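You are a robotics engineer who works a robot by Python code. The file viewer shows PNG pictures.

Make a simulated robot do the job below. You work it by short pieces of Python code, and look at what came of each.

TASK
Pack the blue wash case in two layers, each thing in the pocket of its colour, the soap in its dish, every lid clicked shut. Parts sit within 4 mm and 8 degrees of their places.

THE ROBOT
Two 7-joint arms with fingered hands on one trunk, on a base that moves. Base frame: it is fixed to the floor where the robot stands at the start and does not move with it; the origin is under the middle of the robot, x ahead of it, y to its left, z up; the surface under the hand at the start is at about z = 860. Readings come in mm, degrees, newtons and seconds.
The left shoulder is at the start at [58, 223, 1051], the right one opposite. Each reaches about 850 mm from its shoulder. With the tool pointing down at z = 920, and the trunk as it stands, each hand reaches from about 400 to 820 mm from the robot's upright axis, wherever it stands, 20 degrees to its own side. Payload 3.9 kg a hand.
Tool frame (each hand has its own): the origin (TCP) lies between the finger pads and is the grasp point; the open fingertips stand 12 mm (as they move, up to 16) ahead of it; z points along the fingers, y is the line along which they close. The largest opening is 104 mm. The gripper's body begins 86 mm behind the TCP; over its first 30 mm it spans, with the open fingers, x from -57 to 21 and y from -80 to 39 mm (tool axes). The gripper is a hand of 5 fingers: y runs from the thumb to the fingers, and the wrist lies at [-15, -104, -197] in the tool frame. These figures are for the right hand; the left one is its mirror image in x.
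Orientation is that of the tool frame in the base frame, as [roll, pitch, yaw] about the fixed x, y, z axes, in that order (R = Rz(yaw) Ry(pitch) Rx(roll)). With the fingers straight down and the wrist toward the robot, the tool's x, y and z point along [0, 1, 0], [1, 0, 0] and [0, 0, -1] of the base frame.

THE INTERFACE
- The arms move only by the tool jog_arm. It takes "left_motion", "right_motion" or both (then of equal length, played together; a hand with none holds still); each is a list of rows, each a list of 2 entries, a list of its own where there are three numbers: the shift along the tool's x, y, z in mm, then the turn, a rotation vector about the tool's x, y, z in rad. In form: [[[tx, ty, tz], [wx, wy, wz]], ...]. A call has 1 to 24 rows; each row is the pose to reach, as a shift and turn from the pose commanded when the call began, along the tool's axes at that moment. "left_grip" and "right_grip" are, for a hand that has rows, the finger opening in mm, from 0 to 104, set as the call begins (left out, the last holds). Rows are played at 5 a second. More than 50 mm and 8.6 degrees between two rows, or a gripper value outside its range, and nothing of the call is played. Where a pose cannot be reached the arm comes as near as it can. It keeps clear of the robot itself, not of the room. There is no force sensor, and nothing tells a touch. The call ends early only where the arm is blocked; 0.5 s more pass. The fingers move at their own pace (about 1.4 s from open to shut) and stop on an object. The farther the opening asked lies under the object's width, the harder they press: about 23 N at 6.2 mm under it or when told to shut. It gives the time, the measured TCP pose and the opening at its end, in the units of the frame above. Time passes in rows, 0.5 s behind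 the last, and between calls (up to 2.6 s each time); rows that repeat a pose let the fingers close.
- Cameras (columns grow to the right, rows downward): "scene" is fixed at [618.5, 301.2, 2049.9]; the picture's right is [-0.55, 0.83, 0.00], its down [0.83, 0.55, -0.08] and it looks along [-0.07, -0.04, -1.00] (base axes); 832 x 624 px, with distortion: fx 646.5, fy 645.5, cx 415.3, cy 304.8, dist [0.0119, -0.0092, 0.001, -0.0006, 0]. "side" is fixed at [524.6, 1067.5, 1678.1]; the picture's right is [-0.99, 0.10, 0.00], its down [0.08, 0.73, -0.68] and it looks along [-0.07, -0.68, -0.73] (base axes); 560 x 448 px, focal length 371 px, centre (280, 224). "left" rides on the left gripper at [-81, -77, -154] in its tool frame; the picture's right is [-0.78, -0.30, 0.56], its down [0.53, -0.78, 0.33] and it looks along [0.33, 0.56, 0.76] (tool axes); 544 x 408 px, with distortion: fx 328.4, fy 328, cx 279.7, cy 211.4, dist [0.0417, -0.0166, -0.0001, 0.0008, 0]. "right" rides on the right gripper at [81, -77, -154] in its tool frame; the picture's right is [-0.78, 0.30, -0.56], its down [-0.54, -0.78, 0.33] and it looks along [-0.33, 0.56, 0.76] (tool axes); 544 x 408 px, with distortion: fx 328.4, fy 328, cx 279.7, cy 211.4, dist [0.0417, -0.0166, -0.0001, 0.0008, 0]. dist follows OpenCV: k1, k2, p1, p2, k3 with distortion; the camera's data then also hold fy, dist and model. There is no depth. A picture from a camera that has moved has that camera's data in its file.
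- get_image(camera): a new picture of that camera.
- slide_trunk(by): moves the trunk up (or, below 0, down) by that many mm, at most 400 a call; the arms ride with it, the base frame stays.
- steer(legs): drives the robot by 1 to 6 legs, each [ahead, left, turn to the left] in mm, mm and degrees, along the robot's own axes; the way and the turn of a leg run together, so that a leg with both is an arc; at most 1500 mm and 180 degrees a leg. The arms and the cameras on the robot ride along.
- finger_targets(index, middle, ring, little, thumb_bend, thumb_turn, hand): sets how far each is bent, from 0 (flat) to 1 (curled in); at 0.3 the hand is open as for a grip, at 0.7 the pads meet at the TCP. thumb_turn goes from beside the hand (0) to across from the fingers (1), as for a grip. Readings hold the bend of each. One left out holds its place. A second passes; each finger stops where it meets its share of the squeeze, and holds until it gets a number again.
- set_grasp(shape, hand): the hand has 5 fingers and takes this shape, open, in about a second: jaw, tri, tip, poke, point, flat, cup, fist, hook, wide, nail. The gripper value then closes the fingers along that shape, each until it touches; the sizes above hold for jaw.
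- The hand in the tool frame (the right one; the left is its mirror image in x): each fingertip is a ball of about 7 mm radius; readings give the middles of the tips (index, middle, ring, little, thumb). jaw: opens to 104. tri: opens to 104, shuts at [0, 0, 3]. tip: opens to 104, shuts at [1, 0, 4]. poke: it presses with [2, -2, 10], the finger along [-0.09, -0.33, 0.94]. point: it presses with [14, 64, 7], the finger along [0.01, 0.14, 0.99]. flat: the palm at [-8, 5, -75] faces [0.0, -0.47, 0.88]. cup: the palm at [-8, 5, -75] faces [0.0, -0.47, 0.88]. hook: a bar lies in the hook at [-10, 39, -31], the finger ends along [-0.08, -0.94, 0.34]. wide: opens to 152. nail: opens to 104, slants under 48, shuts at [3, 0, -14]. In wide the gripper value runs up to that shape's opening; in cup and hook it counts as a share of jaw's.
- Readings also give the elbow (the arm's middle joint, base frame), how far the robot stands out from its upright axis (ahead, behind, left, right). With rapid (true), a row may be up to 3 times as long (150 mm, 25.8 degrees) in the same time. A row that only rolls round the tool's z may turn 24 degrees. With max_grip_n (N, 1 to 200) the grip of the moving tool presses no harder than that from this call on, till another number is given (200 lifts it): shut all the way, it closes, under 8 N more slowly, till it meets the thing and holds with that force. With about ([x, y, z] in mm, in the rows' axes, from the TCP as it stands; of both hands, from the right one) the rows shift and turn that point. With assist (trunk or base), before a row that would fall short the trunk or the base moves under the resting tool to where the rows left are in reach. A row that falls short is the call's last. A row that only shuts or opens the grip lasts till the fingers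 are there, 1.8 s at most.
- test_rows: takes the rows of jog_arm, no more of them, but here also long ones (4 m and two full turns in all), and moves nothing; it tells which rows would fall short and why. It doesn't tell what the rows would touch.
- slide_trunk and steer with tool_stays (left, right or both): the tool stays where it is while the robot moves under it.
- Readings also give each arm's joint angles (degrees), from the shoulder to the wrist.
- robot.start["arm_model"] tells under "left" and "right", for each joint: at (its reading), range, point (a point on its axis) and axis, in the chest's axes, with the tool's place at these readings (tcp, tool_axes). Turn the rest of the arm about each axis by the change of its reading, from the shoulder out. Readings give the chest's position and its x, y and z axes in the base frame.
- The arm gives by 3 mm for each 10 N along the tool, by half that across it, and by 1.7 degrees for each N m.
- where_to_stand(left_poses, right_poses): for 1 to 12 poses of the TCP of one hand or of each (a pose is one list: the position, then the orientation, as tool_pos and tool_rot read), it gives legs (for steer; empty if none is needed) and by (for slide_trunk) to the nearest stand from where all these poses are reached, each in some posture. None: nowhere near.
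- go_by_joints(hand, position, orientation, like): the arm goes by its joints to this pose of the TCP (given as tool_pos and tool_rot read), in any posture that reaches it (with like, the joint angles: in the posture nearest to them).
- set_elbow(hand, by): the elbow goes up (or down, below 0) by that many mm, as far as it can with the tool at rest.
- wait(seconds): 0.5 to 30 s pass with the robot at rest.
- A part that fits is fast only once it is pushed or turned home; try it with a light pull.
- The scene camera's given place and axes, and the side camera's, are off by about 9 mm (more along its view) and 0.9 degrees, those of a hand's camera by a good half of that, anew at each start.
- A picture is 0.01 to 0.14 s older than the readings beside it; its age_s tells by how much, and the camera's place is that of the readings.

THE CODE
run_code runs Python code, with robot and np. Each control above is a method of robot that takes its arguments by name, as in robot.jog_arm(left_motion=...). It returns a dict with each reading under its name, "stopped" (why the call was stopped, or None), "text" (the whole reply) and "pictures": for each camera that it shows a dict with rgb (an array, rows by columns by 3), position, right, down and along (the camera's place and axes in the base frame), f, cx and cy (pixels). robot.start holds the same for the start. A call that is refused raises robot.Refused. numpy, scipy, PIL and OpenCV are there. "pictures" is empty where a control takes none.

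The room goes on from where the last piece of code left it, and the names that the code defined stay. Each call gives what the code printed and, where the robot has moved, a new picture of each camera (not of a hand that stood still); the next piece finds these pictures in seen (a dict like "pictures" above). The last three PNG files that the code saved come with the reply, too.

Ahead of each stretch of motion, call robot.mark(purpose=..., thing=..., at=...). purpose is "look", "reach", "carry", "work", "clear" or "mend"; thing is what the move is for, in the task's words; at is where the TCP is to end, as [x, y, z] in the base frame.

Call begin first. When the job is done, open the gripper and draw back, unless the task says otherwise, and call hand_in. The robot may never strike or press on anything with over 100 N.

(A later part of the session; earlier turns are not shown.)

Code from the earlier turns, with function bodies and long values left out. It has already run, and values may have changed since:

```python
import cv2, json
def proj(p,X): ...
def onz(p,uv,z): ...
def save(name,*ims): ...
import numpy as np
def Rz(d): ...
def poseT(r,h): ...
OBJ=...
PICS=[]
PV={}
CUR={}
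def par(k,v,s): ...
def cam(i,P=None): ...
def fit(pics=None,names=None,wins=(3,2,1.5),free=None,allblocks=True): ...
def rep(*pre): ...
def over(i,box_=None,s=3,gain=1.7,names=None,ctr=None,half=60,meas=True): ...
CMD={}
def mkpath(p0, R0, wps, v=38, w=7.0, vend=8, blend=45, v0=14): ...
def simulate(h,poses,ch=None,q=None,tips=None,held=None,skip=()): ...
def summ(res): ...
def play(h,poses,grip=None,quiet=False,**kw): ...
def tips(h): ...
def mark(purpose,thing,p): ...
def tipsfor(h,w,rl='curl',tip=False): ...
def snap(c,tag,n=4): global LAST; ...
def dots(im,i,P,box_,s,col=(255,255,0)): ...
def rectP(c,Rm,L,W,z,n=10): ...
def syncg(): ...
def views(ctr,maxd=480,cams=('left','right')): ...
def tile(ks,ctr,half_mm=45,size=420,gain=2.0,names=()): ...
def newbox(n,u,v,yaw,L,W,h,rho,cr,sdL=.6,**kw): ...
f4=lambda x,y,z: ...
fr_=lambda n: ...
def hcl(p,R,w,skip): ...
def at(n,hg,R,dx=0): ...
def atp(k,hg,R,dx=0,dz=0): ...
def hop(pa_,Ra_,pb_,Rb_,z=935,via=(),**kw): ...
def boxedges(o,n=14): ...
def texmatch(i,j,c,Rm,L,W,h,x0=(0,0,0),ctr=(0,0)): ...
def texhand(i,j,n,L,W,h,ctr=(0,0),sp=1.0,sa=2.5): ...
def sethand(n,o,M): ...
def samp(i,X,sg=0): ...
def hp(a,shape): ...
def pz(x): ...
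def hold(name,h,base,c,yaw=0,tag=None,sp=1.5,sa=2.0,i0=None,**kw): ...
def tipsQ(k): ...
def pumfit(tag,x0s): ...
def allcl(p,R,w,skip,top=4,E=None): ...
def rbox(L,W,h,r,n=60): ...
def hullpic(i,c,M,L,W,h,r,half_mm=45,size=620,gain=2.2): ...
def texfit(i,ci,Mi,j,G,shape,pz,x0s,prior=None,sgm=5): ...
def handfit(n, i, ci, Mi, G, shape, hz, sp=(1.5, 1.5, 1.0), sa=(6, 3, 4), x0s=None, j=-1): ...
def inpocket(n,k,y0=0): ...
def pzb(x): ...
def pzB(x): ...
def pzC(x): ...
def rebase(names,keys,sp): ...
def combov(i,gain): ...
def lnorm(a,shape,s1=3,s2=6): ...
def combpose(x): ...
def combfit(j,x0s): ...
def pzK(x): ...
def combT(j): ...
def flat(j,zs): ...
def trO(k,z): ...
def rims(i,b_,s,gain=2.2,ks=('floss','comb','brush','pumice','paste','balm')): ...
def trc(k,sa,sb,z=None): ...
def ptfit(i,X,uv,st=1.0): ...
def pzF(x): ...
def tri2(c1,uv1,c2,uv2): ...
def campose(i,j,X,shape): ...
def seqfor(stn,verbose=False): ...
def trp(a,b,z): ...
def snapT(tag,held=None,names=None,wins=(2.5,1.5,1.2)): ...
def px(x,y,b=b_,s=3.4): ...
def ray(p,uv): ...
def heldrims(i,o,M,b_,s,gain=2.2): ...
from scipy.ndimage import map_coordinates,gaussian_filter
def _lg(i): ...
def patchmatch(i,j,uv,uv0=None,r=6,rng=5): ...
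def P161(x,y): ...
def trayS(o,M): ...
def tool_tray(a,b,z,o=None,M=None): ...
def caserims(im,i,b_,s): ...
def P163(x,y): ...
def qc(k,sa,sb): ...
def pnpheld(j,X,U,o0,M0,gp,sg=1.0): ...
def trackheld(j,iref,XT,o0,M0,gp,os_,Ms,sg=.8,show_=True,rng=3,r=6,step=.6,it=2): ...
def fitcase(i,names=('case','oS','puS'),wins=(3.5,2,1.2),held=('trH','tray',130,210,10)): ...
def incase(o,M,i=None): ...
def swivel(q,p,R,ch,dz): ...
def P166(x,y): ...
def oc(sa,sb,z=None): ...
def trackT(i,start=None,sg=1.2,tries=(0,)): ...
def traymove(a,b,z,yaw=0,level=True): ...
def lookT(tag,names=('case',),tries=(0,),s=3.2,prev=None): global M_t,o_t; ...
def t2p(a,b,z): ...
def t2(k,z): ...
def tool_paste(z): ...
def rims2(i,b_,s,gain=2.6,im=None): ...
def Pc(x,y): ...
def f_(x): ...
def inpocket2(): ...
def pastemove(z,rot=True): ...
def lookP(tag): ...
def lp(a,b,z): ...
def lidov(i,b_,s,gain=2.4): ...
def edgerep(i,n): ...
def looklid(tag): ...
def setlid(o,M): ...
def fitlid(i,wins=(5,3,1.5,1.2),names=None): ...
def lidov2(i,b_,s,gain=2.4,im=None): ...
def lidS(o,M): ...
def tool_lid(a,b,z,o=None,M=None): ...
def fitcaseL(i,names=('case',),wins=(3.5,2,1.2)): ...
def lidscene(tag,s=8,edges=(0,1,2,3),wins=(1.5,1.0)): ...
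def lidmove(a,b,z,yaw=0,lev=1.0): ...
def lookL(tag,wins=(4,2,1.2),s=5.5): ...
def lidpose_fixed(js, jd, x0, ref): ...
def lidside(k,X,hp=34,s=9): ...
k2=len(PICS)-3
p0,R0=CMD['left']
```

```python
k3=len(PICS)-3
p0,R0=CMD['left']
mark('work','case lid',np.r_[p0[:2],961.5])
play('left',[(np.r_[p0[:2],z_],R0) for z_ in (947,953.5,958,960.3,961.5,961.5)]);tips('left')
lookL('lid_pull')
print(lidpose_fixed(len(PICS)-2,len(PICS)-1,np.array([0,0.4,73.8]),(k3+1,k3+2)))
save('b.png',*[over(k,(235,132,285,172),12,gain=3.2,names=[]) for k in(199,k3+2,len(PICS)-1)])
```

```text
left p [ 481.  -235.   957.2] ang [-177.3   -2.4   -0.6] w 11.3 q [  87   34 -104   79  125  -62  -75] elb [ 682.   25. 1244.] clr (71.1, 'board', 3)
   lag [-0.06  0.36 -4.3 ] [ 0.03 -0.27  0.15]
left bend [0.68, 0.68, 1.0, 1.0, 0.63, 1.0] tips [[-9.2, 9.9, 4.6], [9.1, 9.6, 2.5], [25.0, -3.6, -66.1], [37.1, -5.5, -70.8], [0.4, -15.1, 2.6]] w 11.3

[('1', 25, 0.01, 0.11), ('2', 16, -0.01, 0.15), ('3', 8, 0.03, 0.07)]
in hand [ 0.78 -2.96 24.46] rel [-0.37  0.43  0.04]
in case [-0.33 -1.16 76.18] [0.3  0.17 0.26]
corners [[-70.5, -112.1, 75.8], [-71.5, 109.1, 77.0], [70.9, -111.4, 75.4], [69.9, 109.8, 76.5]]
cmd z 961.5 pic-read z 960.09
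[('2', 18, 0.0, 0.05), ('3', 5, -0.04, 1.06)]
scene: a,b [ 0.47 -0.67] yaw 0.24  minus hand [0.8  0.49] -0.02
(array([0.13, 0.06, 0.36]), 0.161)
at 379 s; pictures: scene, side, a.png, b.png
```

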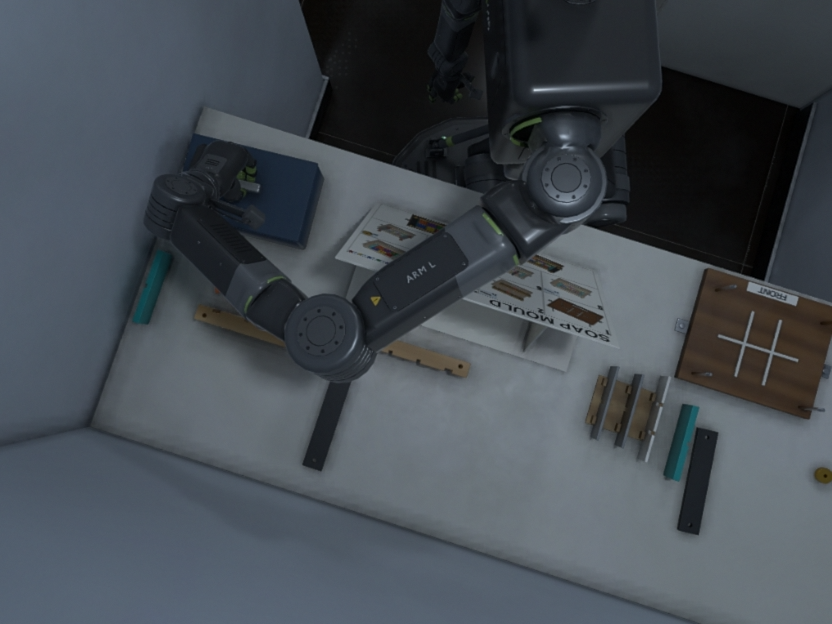

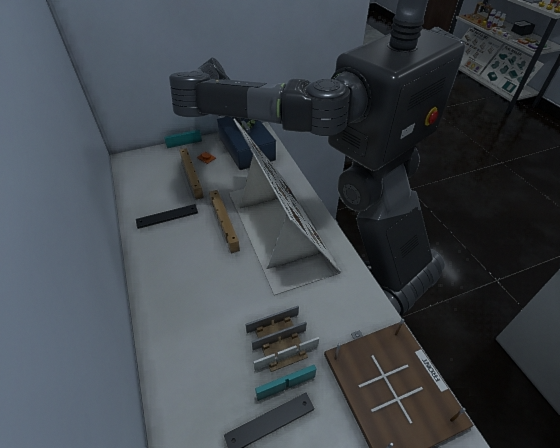

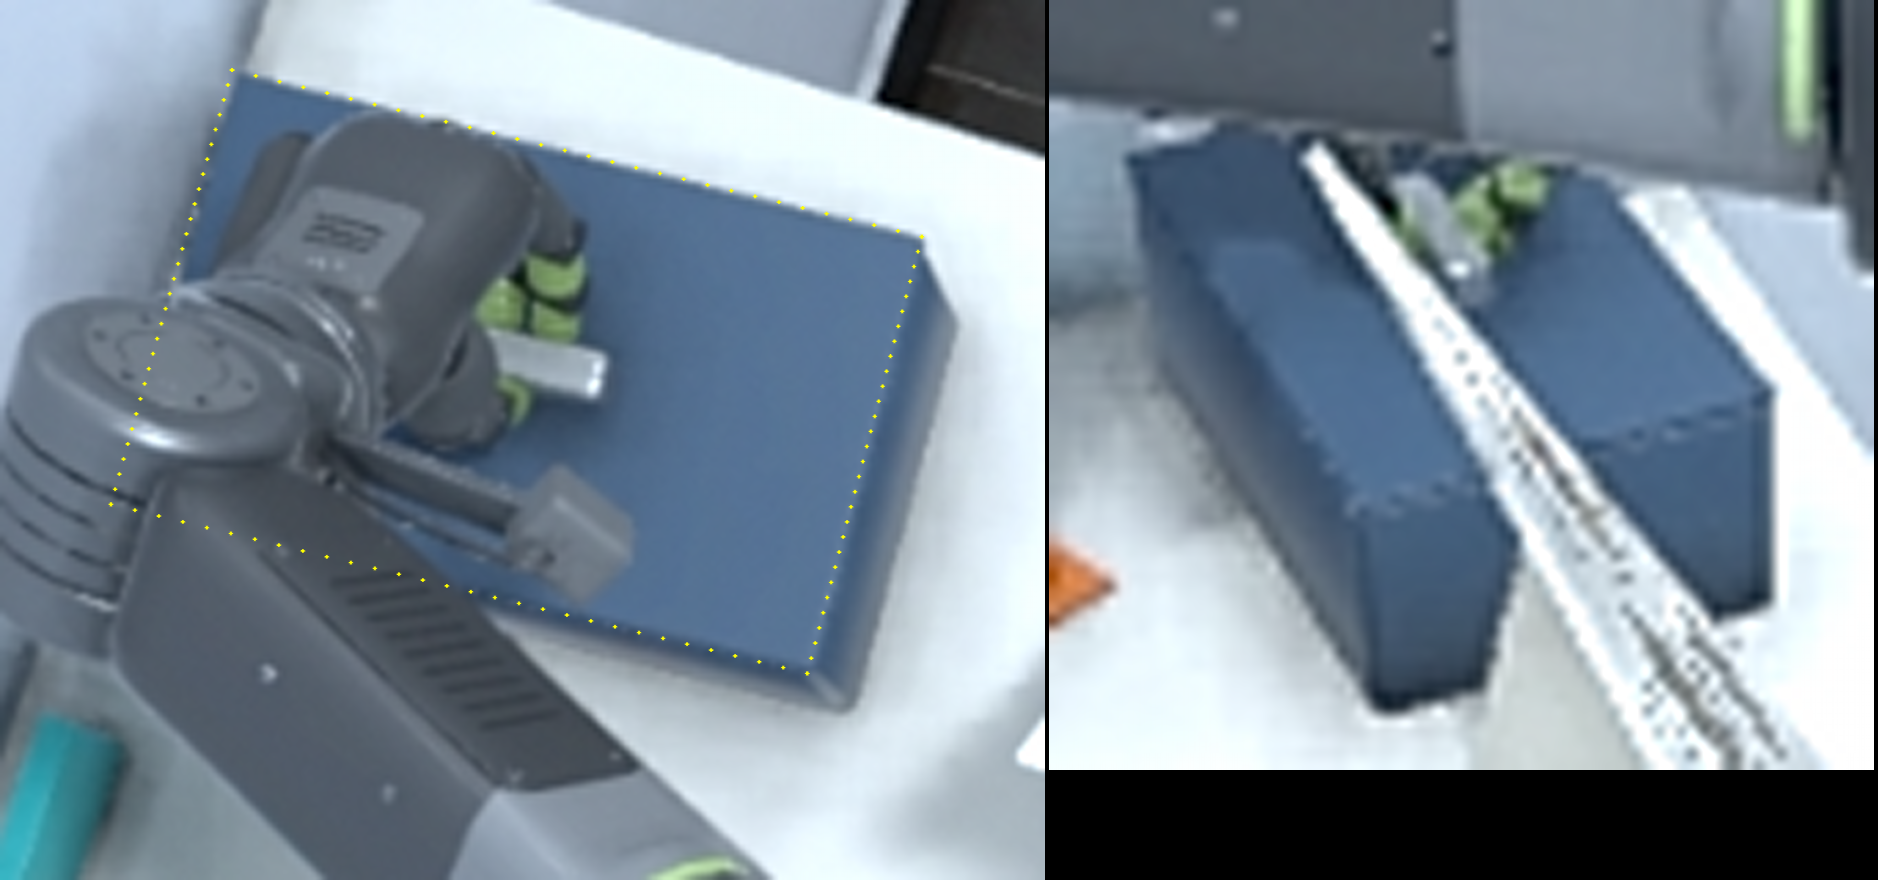

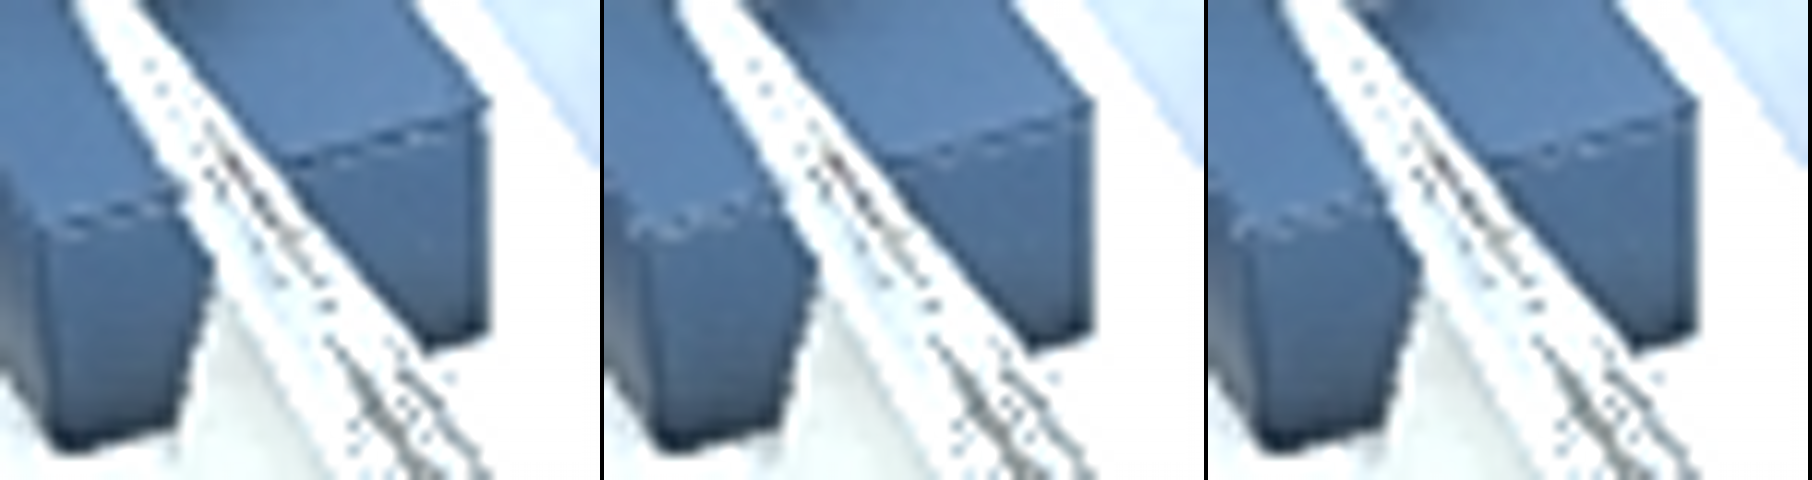

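```python
k4=len(PICS)-3;print(k2,k3,k4)
Rw=Rz(PV['case.yaw']);c0_=np.array([PV['case.u'],PV['case.v'],PV['T.z']])
def regmask(j,P,r=1):
    m=np.zeros(cam(j)['rgb'].shape[:2],np.uint8)
    for u_ in proj(cam(j),np.array(P)@Rw.T+c0_):cv2.circle(m,(int(round(u_[0])),int(round(u_[1]))),r,1,-1)
    return m>0
Ps=[[a,110.6,82] for a in list(np.linspace(-70,-15,30))+list(np.linspace(40,70,15))]+[[-70.7,b,84] for b in np.linspace(20,110,40)]
m_=regmask(199,Ps)
def nd(a,b):
    A=cam(a)['rgb'].astype(float).mean(2)[m_];B=cam(b)['rgb'].astype(float).mean(2)[m_];return round(float(np.std(A/A.mean()-B/B.mean())*100),2)
S_={'in':196,'down1':199,'p1':202,'p2':k2+2,'p3':k3+2,'pull':k4+2}
for a,ja in S_.items():print(a.ljust(6),[nd(ja,jb) for jb in S_.values()])
# hand height from the static table edge in the hand camera
def tabedge(j):
    g_=gaussian_filter(cam(j)['rgb'].astype(float).mean(2),.8);P=[]
    for x in range(420,480,3):
        col=g_[:110,x];y=int(np.argmax(np.diff(col)));d_=np.diff(col)[y-1:y+2];P.append((x,y+.5+.5*(d_[0]-d_[2])/(d_[0]-2*d_[1]+d_[2])))
    X=onz(cam(j),np.array(P),PV['T.z']);return round(float(np.median(X[:,0])),2)
for j in (191,194,197,200,k2,k3,k4):print(j,PICS[j]['tag'],'table edge u by readings',tabedge(j),poseT(PICS[j]['read'],'left')[0].round(2),cam(j)['position'].round(1))
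```

```text
203 206 209
in     [0.0, 6.84, 8.04, 14.02, 14.09, 13.74]
down1  [6.84, 0.0, 6.37, 11.8, 11.81, 11.33]
p1     [8.04, 6.37, 0.0, 14.02, 14.01, 13.36]
p2     [14.02, 11.8, 14.02, 0.0, 0.82, 3.74]
p3     [14.09, 11.81, 14.01, 0.82, 0.0, 3.76]
pull   [13.74, 11.33, 13.36, 3.74, 3.76, 0.0]
191 lid_over table edge u by readings 348.65 [ 480.59 -234.84  966.01] [ 549.9 -148.8 1117.7]
194 lid_in table edge u by readings 348.2 [ 482.47 -235.67  961.57] [ 550.9 -150.1 1113.9]
197 lid_down1 table edge u by readings 348.54 [ 482.01 -233.72  960.1 ] [ 550.3 -148.  1112.4]
200 lid_press1 table edge u by readings 348.23 [ 479.84 -234.38  957.88] [ 548.5 -147.9 1109.6]
203 lid_press2 table edge u by readings 348.72 [ 479.19 -235.23  956.26] [ 548.  -148.5 1107.8]
206 lid_press3 table edge u by readings 348.79 [ 478.82 -235.22  956.1 ] [ 547.7 -148.5 1107.6]
209 lid_pull table edge u by readings 347.23 [ 480.35 -236.62  960.09] [ 548.6 -151.6 1112.8]
at 379 s; pictures: none, as the robot has not moved
```

```python
p0,R0=CMD['left']
OBJ['clid']=('box',c0_+[0,0,81.5],np.array([70.7,110.6,2.5]),Rw);OBJ['clidh']=('box',c0_+[0,0,93.5],np.array([8,30,9.5]),Rw)
pe=np.array([640,-225,1020.]);mark('clear','case lid',pe)
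p1=np.r_[p0[:2],959.3]
ps=[(p1,R0)]*3+mkpath(p1,R0,[(p1+[0,0,50],R0),(pe,R0)],blend=25,v0=8,vend=8)
res=simulate('left',ps,tips=tipsfor('left',34),skip=('table',));summ(res);print([r['hand'][:2] for r in res])
play('left',ps,grip=36);tips('left')
snap('left','final');i=len(PICS)-1;snap('scene','final',10);snap('side','final',10)
save('a.png',over(i,(100,40,544,408),3.4,gain=2.8,names=[]))
save('b.png',over(i+1,(150,120,340,280),5.5,gain=2.4,names=[]),over(i+2,(210,105,285,175),11,gain=2.6,names=[]))
S_['final']=i+2;print([(a,nd(i+2,jb)) for a,jb in S_.items()])
```

```text
rows 12 ikerr 0.0 margin 32 arm (70.1, 'board', 0) hand (3.5, 'clid', 0) held (999, '', 0) other 336 qend [  91   42 -101   61  131  -83  -94]
[(3.5, 'clid'), (3.5, 'clid'), (3.5, 'clid'), (7.2, 'clidh'), (18.5, 'clidh'), (33.8, 'clidh'), (38.7, 'clidh'), (58.1, 'clidh'), (63.4, 'clid'), (74.0, 'clid'), (82.1, 'clid'), (87.1, 'clid')]
left p [ 640.  -224.3 1019.1] ang [-177.2   -2.5   -0.5] w 37.9 q [  92   43 -101   62  130  -82  -93] elb [ 712.   62. 1264.] clr (82.2, 'board', 3)
   lag [-0.03  0.71 -0.9 ] [-0.07 -0.37  0.25]
left bend [0.56, 0.57, 0.95, 0.96, 0.54, 1.0] tips [[-9.5, 25.0, 4.2], [9.1, 24.8, 3.7], [25.5, -7.2, -55.9], [36.5, -8.4, -61.9], [-0.4, -26.8, 3.1]] w 37.9
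[('in', 14.39), ('down1', 12.13), ('p1', 13.99), ('p2', 3.51), ('p3', 3.64), ('pull', 2.55), ('final', 0.0)]
at 382 s; pictures: scene, left, side, a.png, b.png
```

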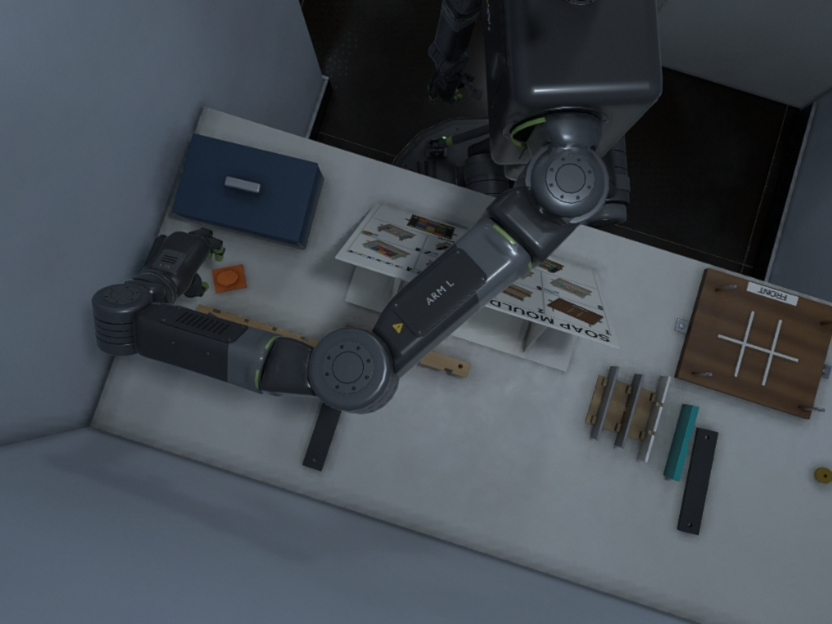

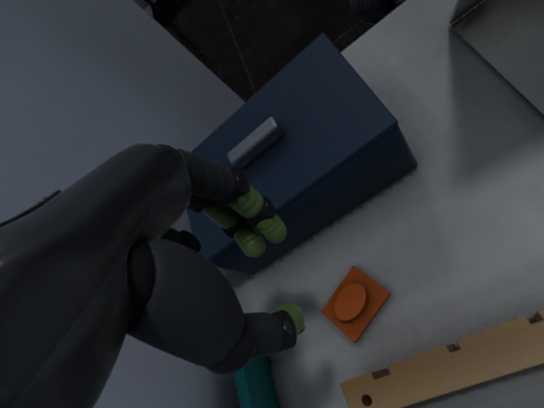

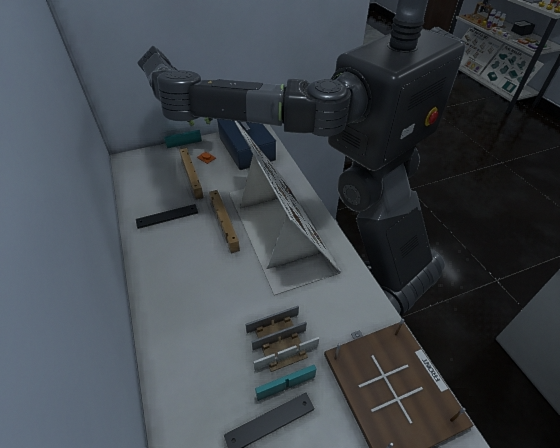

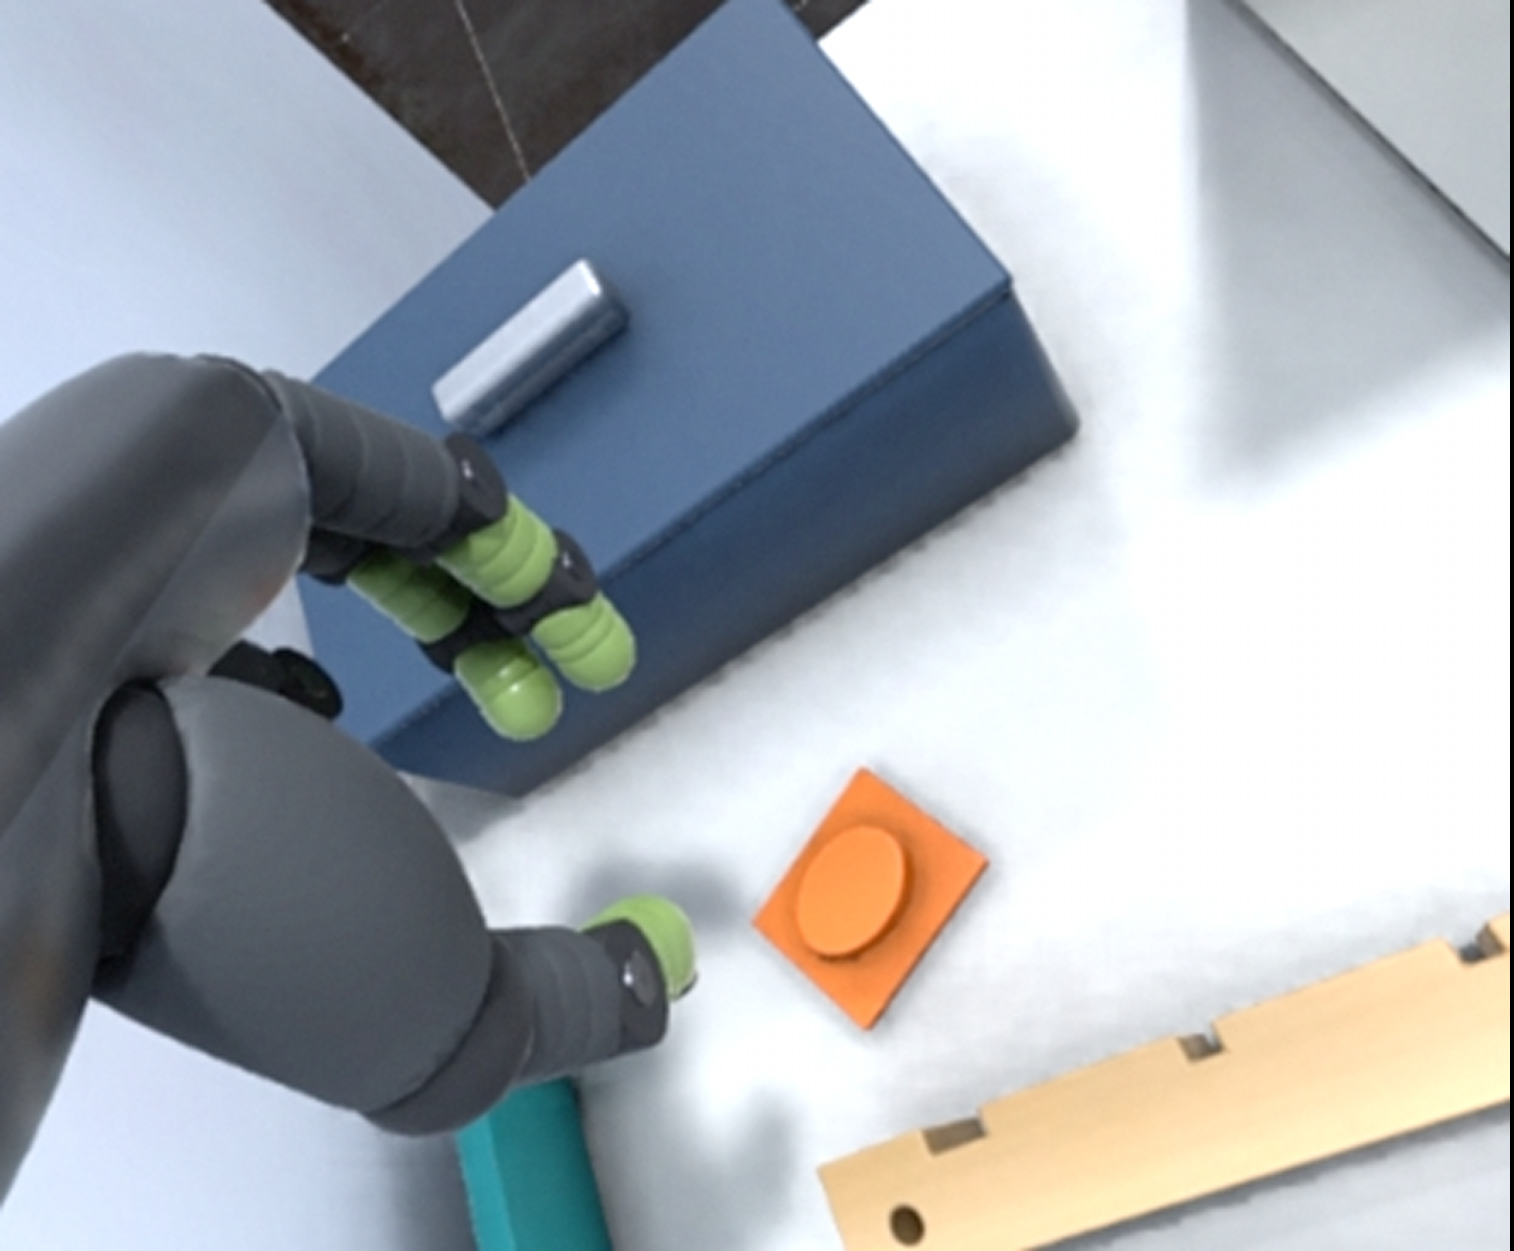

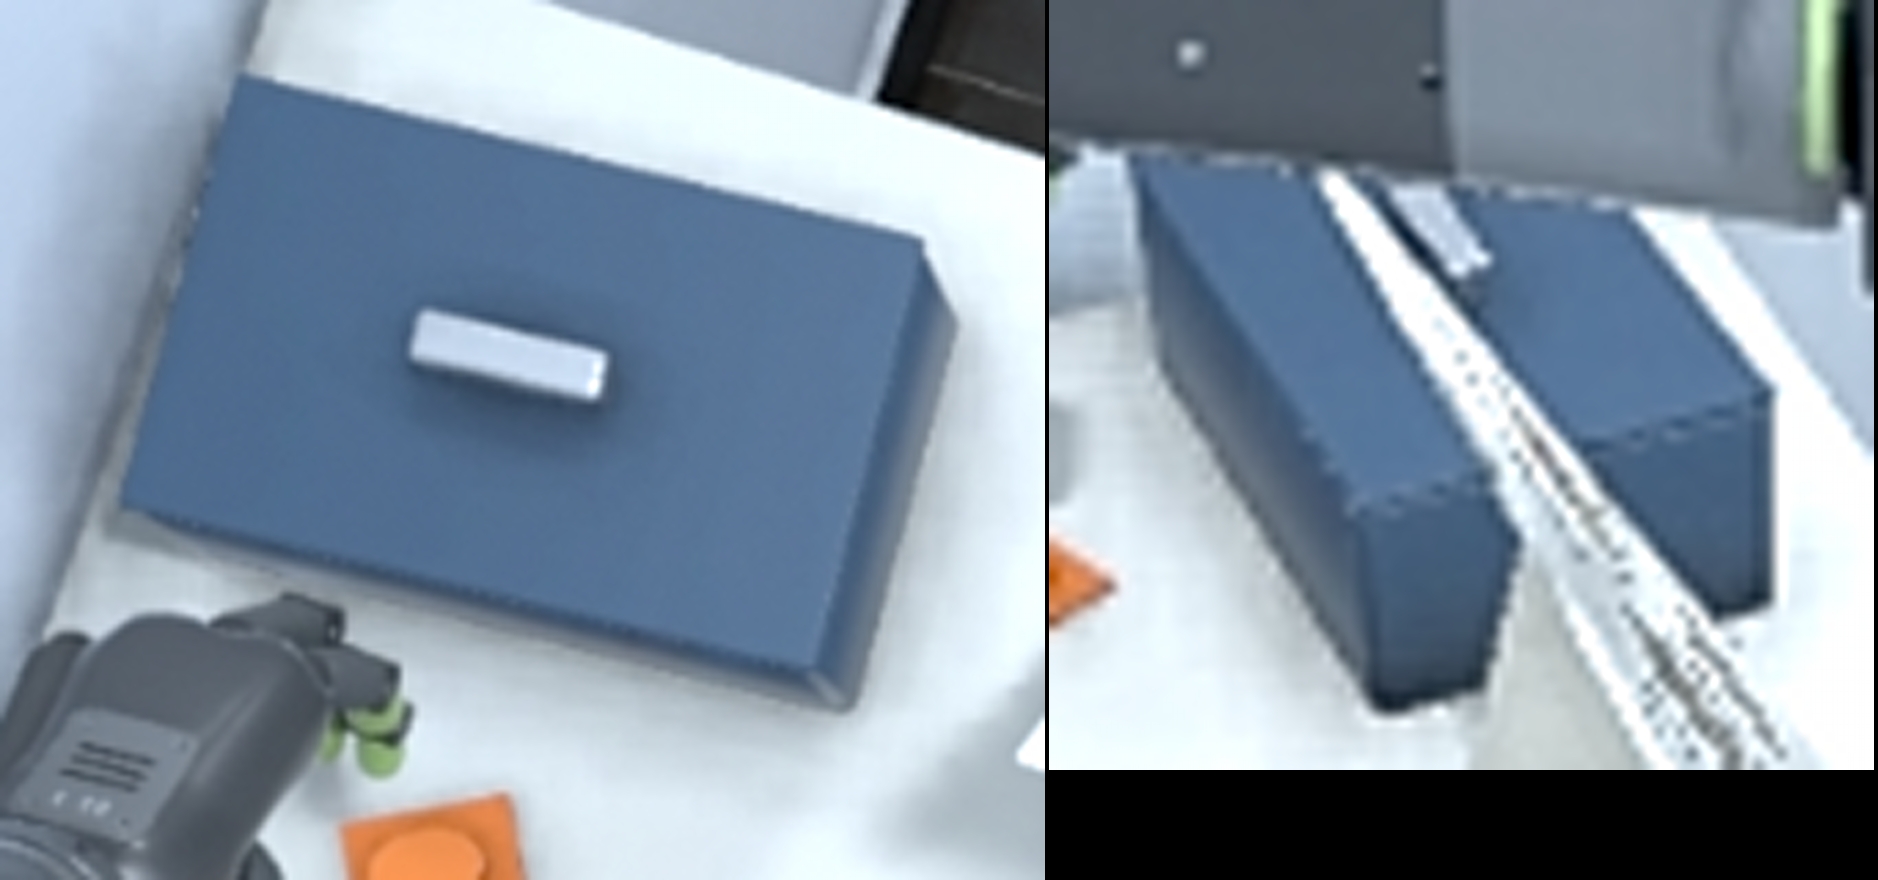

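```python
i=len(PICS)-3
CUR['caseF']={**CUR['case'],'t':(i,1e9),'cams':('left',),'own':CUR['case']['own']+('clid','clidh'),'mode':'botnear','z1':('T.z','case.h')}
for k,x,s0 in (('lf.z',83.5,3),):par(k,x,s0)
CUR['lidF']=dict(fr=CUR['case']['fr'],u=0,v=0,L='clid.L',W='clid.W',z0=('T.z',79.0),z1=('T.z','lf.z'),rho=.5,cr=5,mode='topfar',own=CUR['caseF']['own'],lw=1,t=(i,1e9),cams=('left',))
fit(pics=[i],names=['caseF','lidF'],wins=(3,1.5,1.2),free=lambda k:k.startswith('pic') or k=='lf.z',allblocks=False);rep('lf');rep(f'pic{i}')
b5=(330,100,420,180);im=over(i,b5,11,gain=3.6,names=[])
for z_,cl in((PV['lf.z'],(255,255,0)),(79,(0,255,255))):im=dots(im,i,rectP(c0_,Rw,141.4,221.3,z_,30),b5,11,cl)
save('a.png',im)
j0=[k for k in range(len(PICS)) if PICS[k]['cam']=='scene'][0]
save('b.png',over(j0,(80,90,832,560),1.3,gain=1.9,names=[]),over(i+1,(80,90,832,560),1.3,gain=1.9,names=[]))
```

```text
lf.z=84.00(0.33)
pic212.0=0.18(0.34) 1=-0.11(0.33) 2=-0.03(0.41) 3=-0.06(0.05) 4=-0.02(0.06) 5=-0.09(0.05)
at 382 s; pictures: a.png, b.png
```

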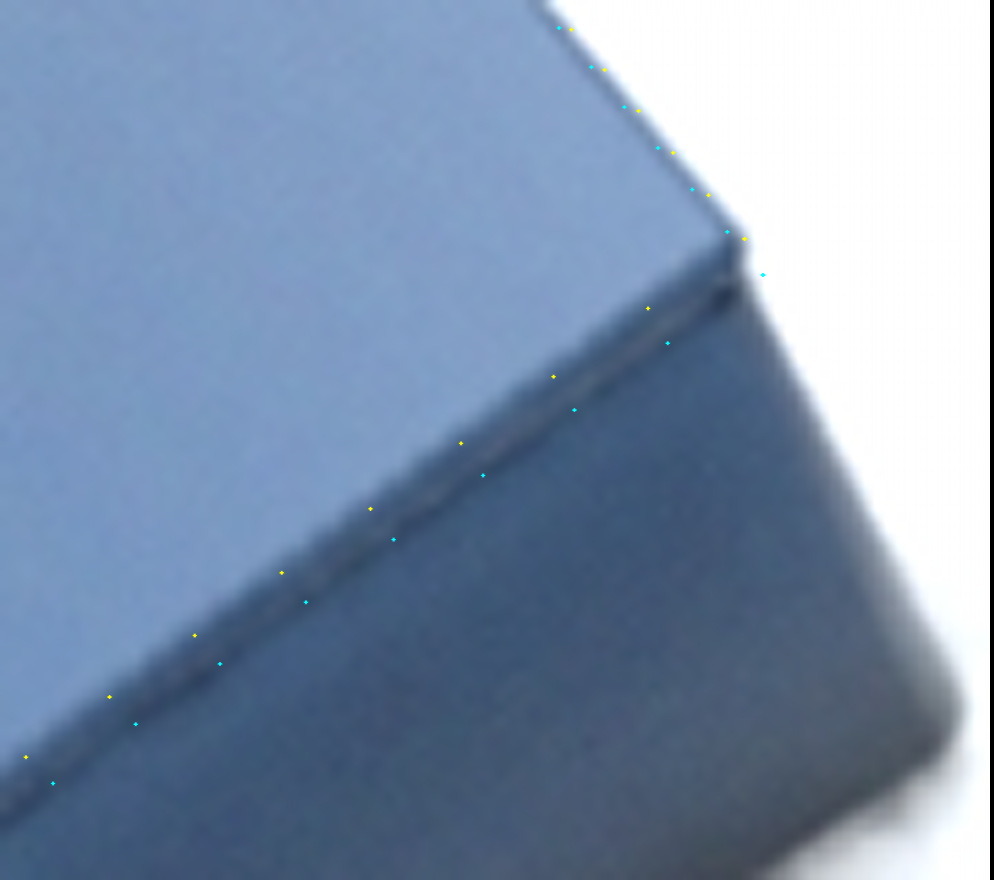

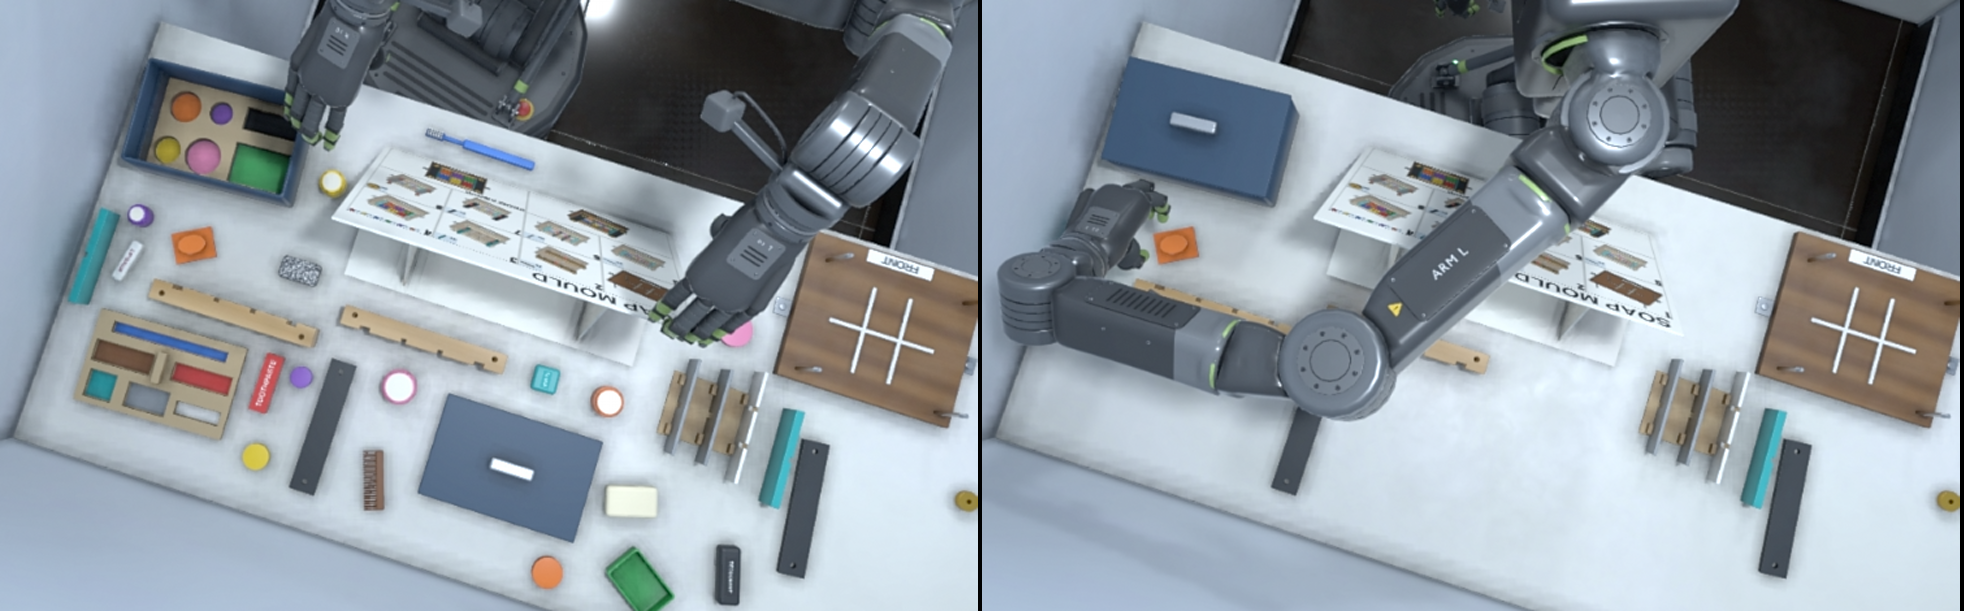

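Request:
hand_in()

```text
Handed in.
```

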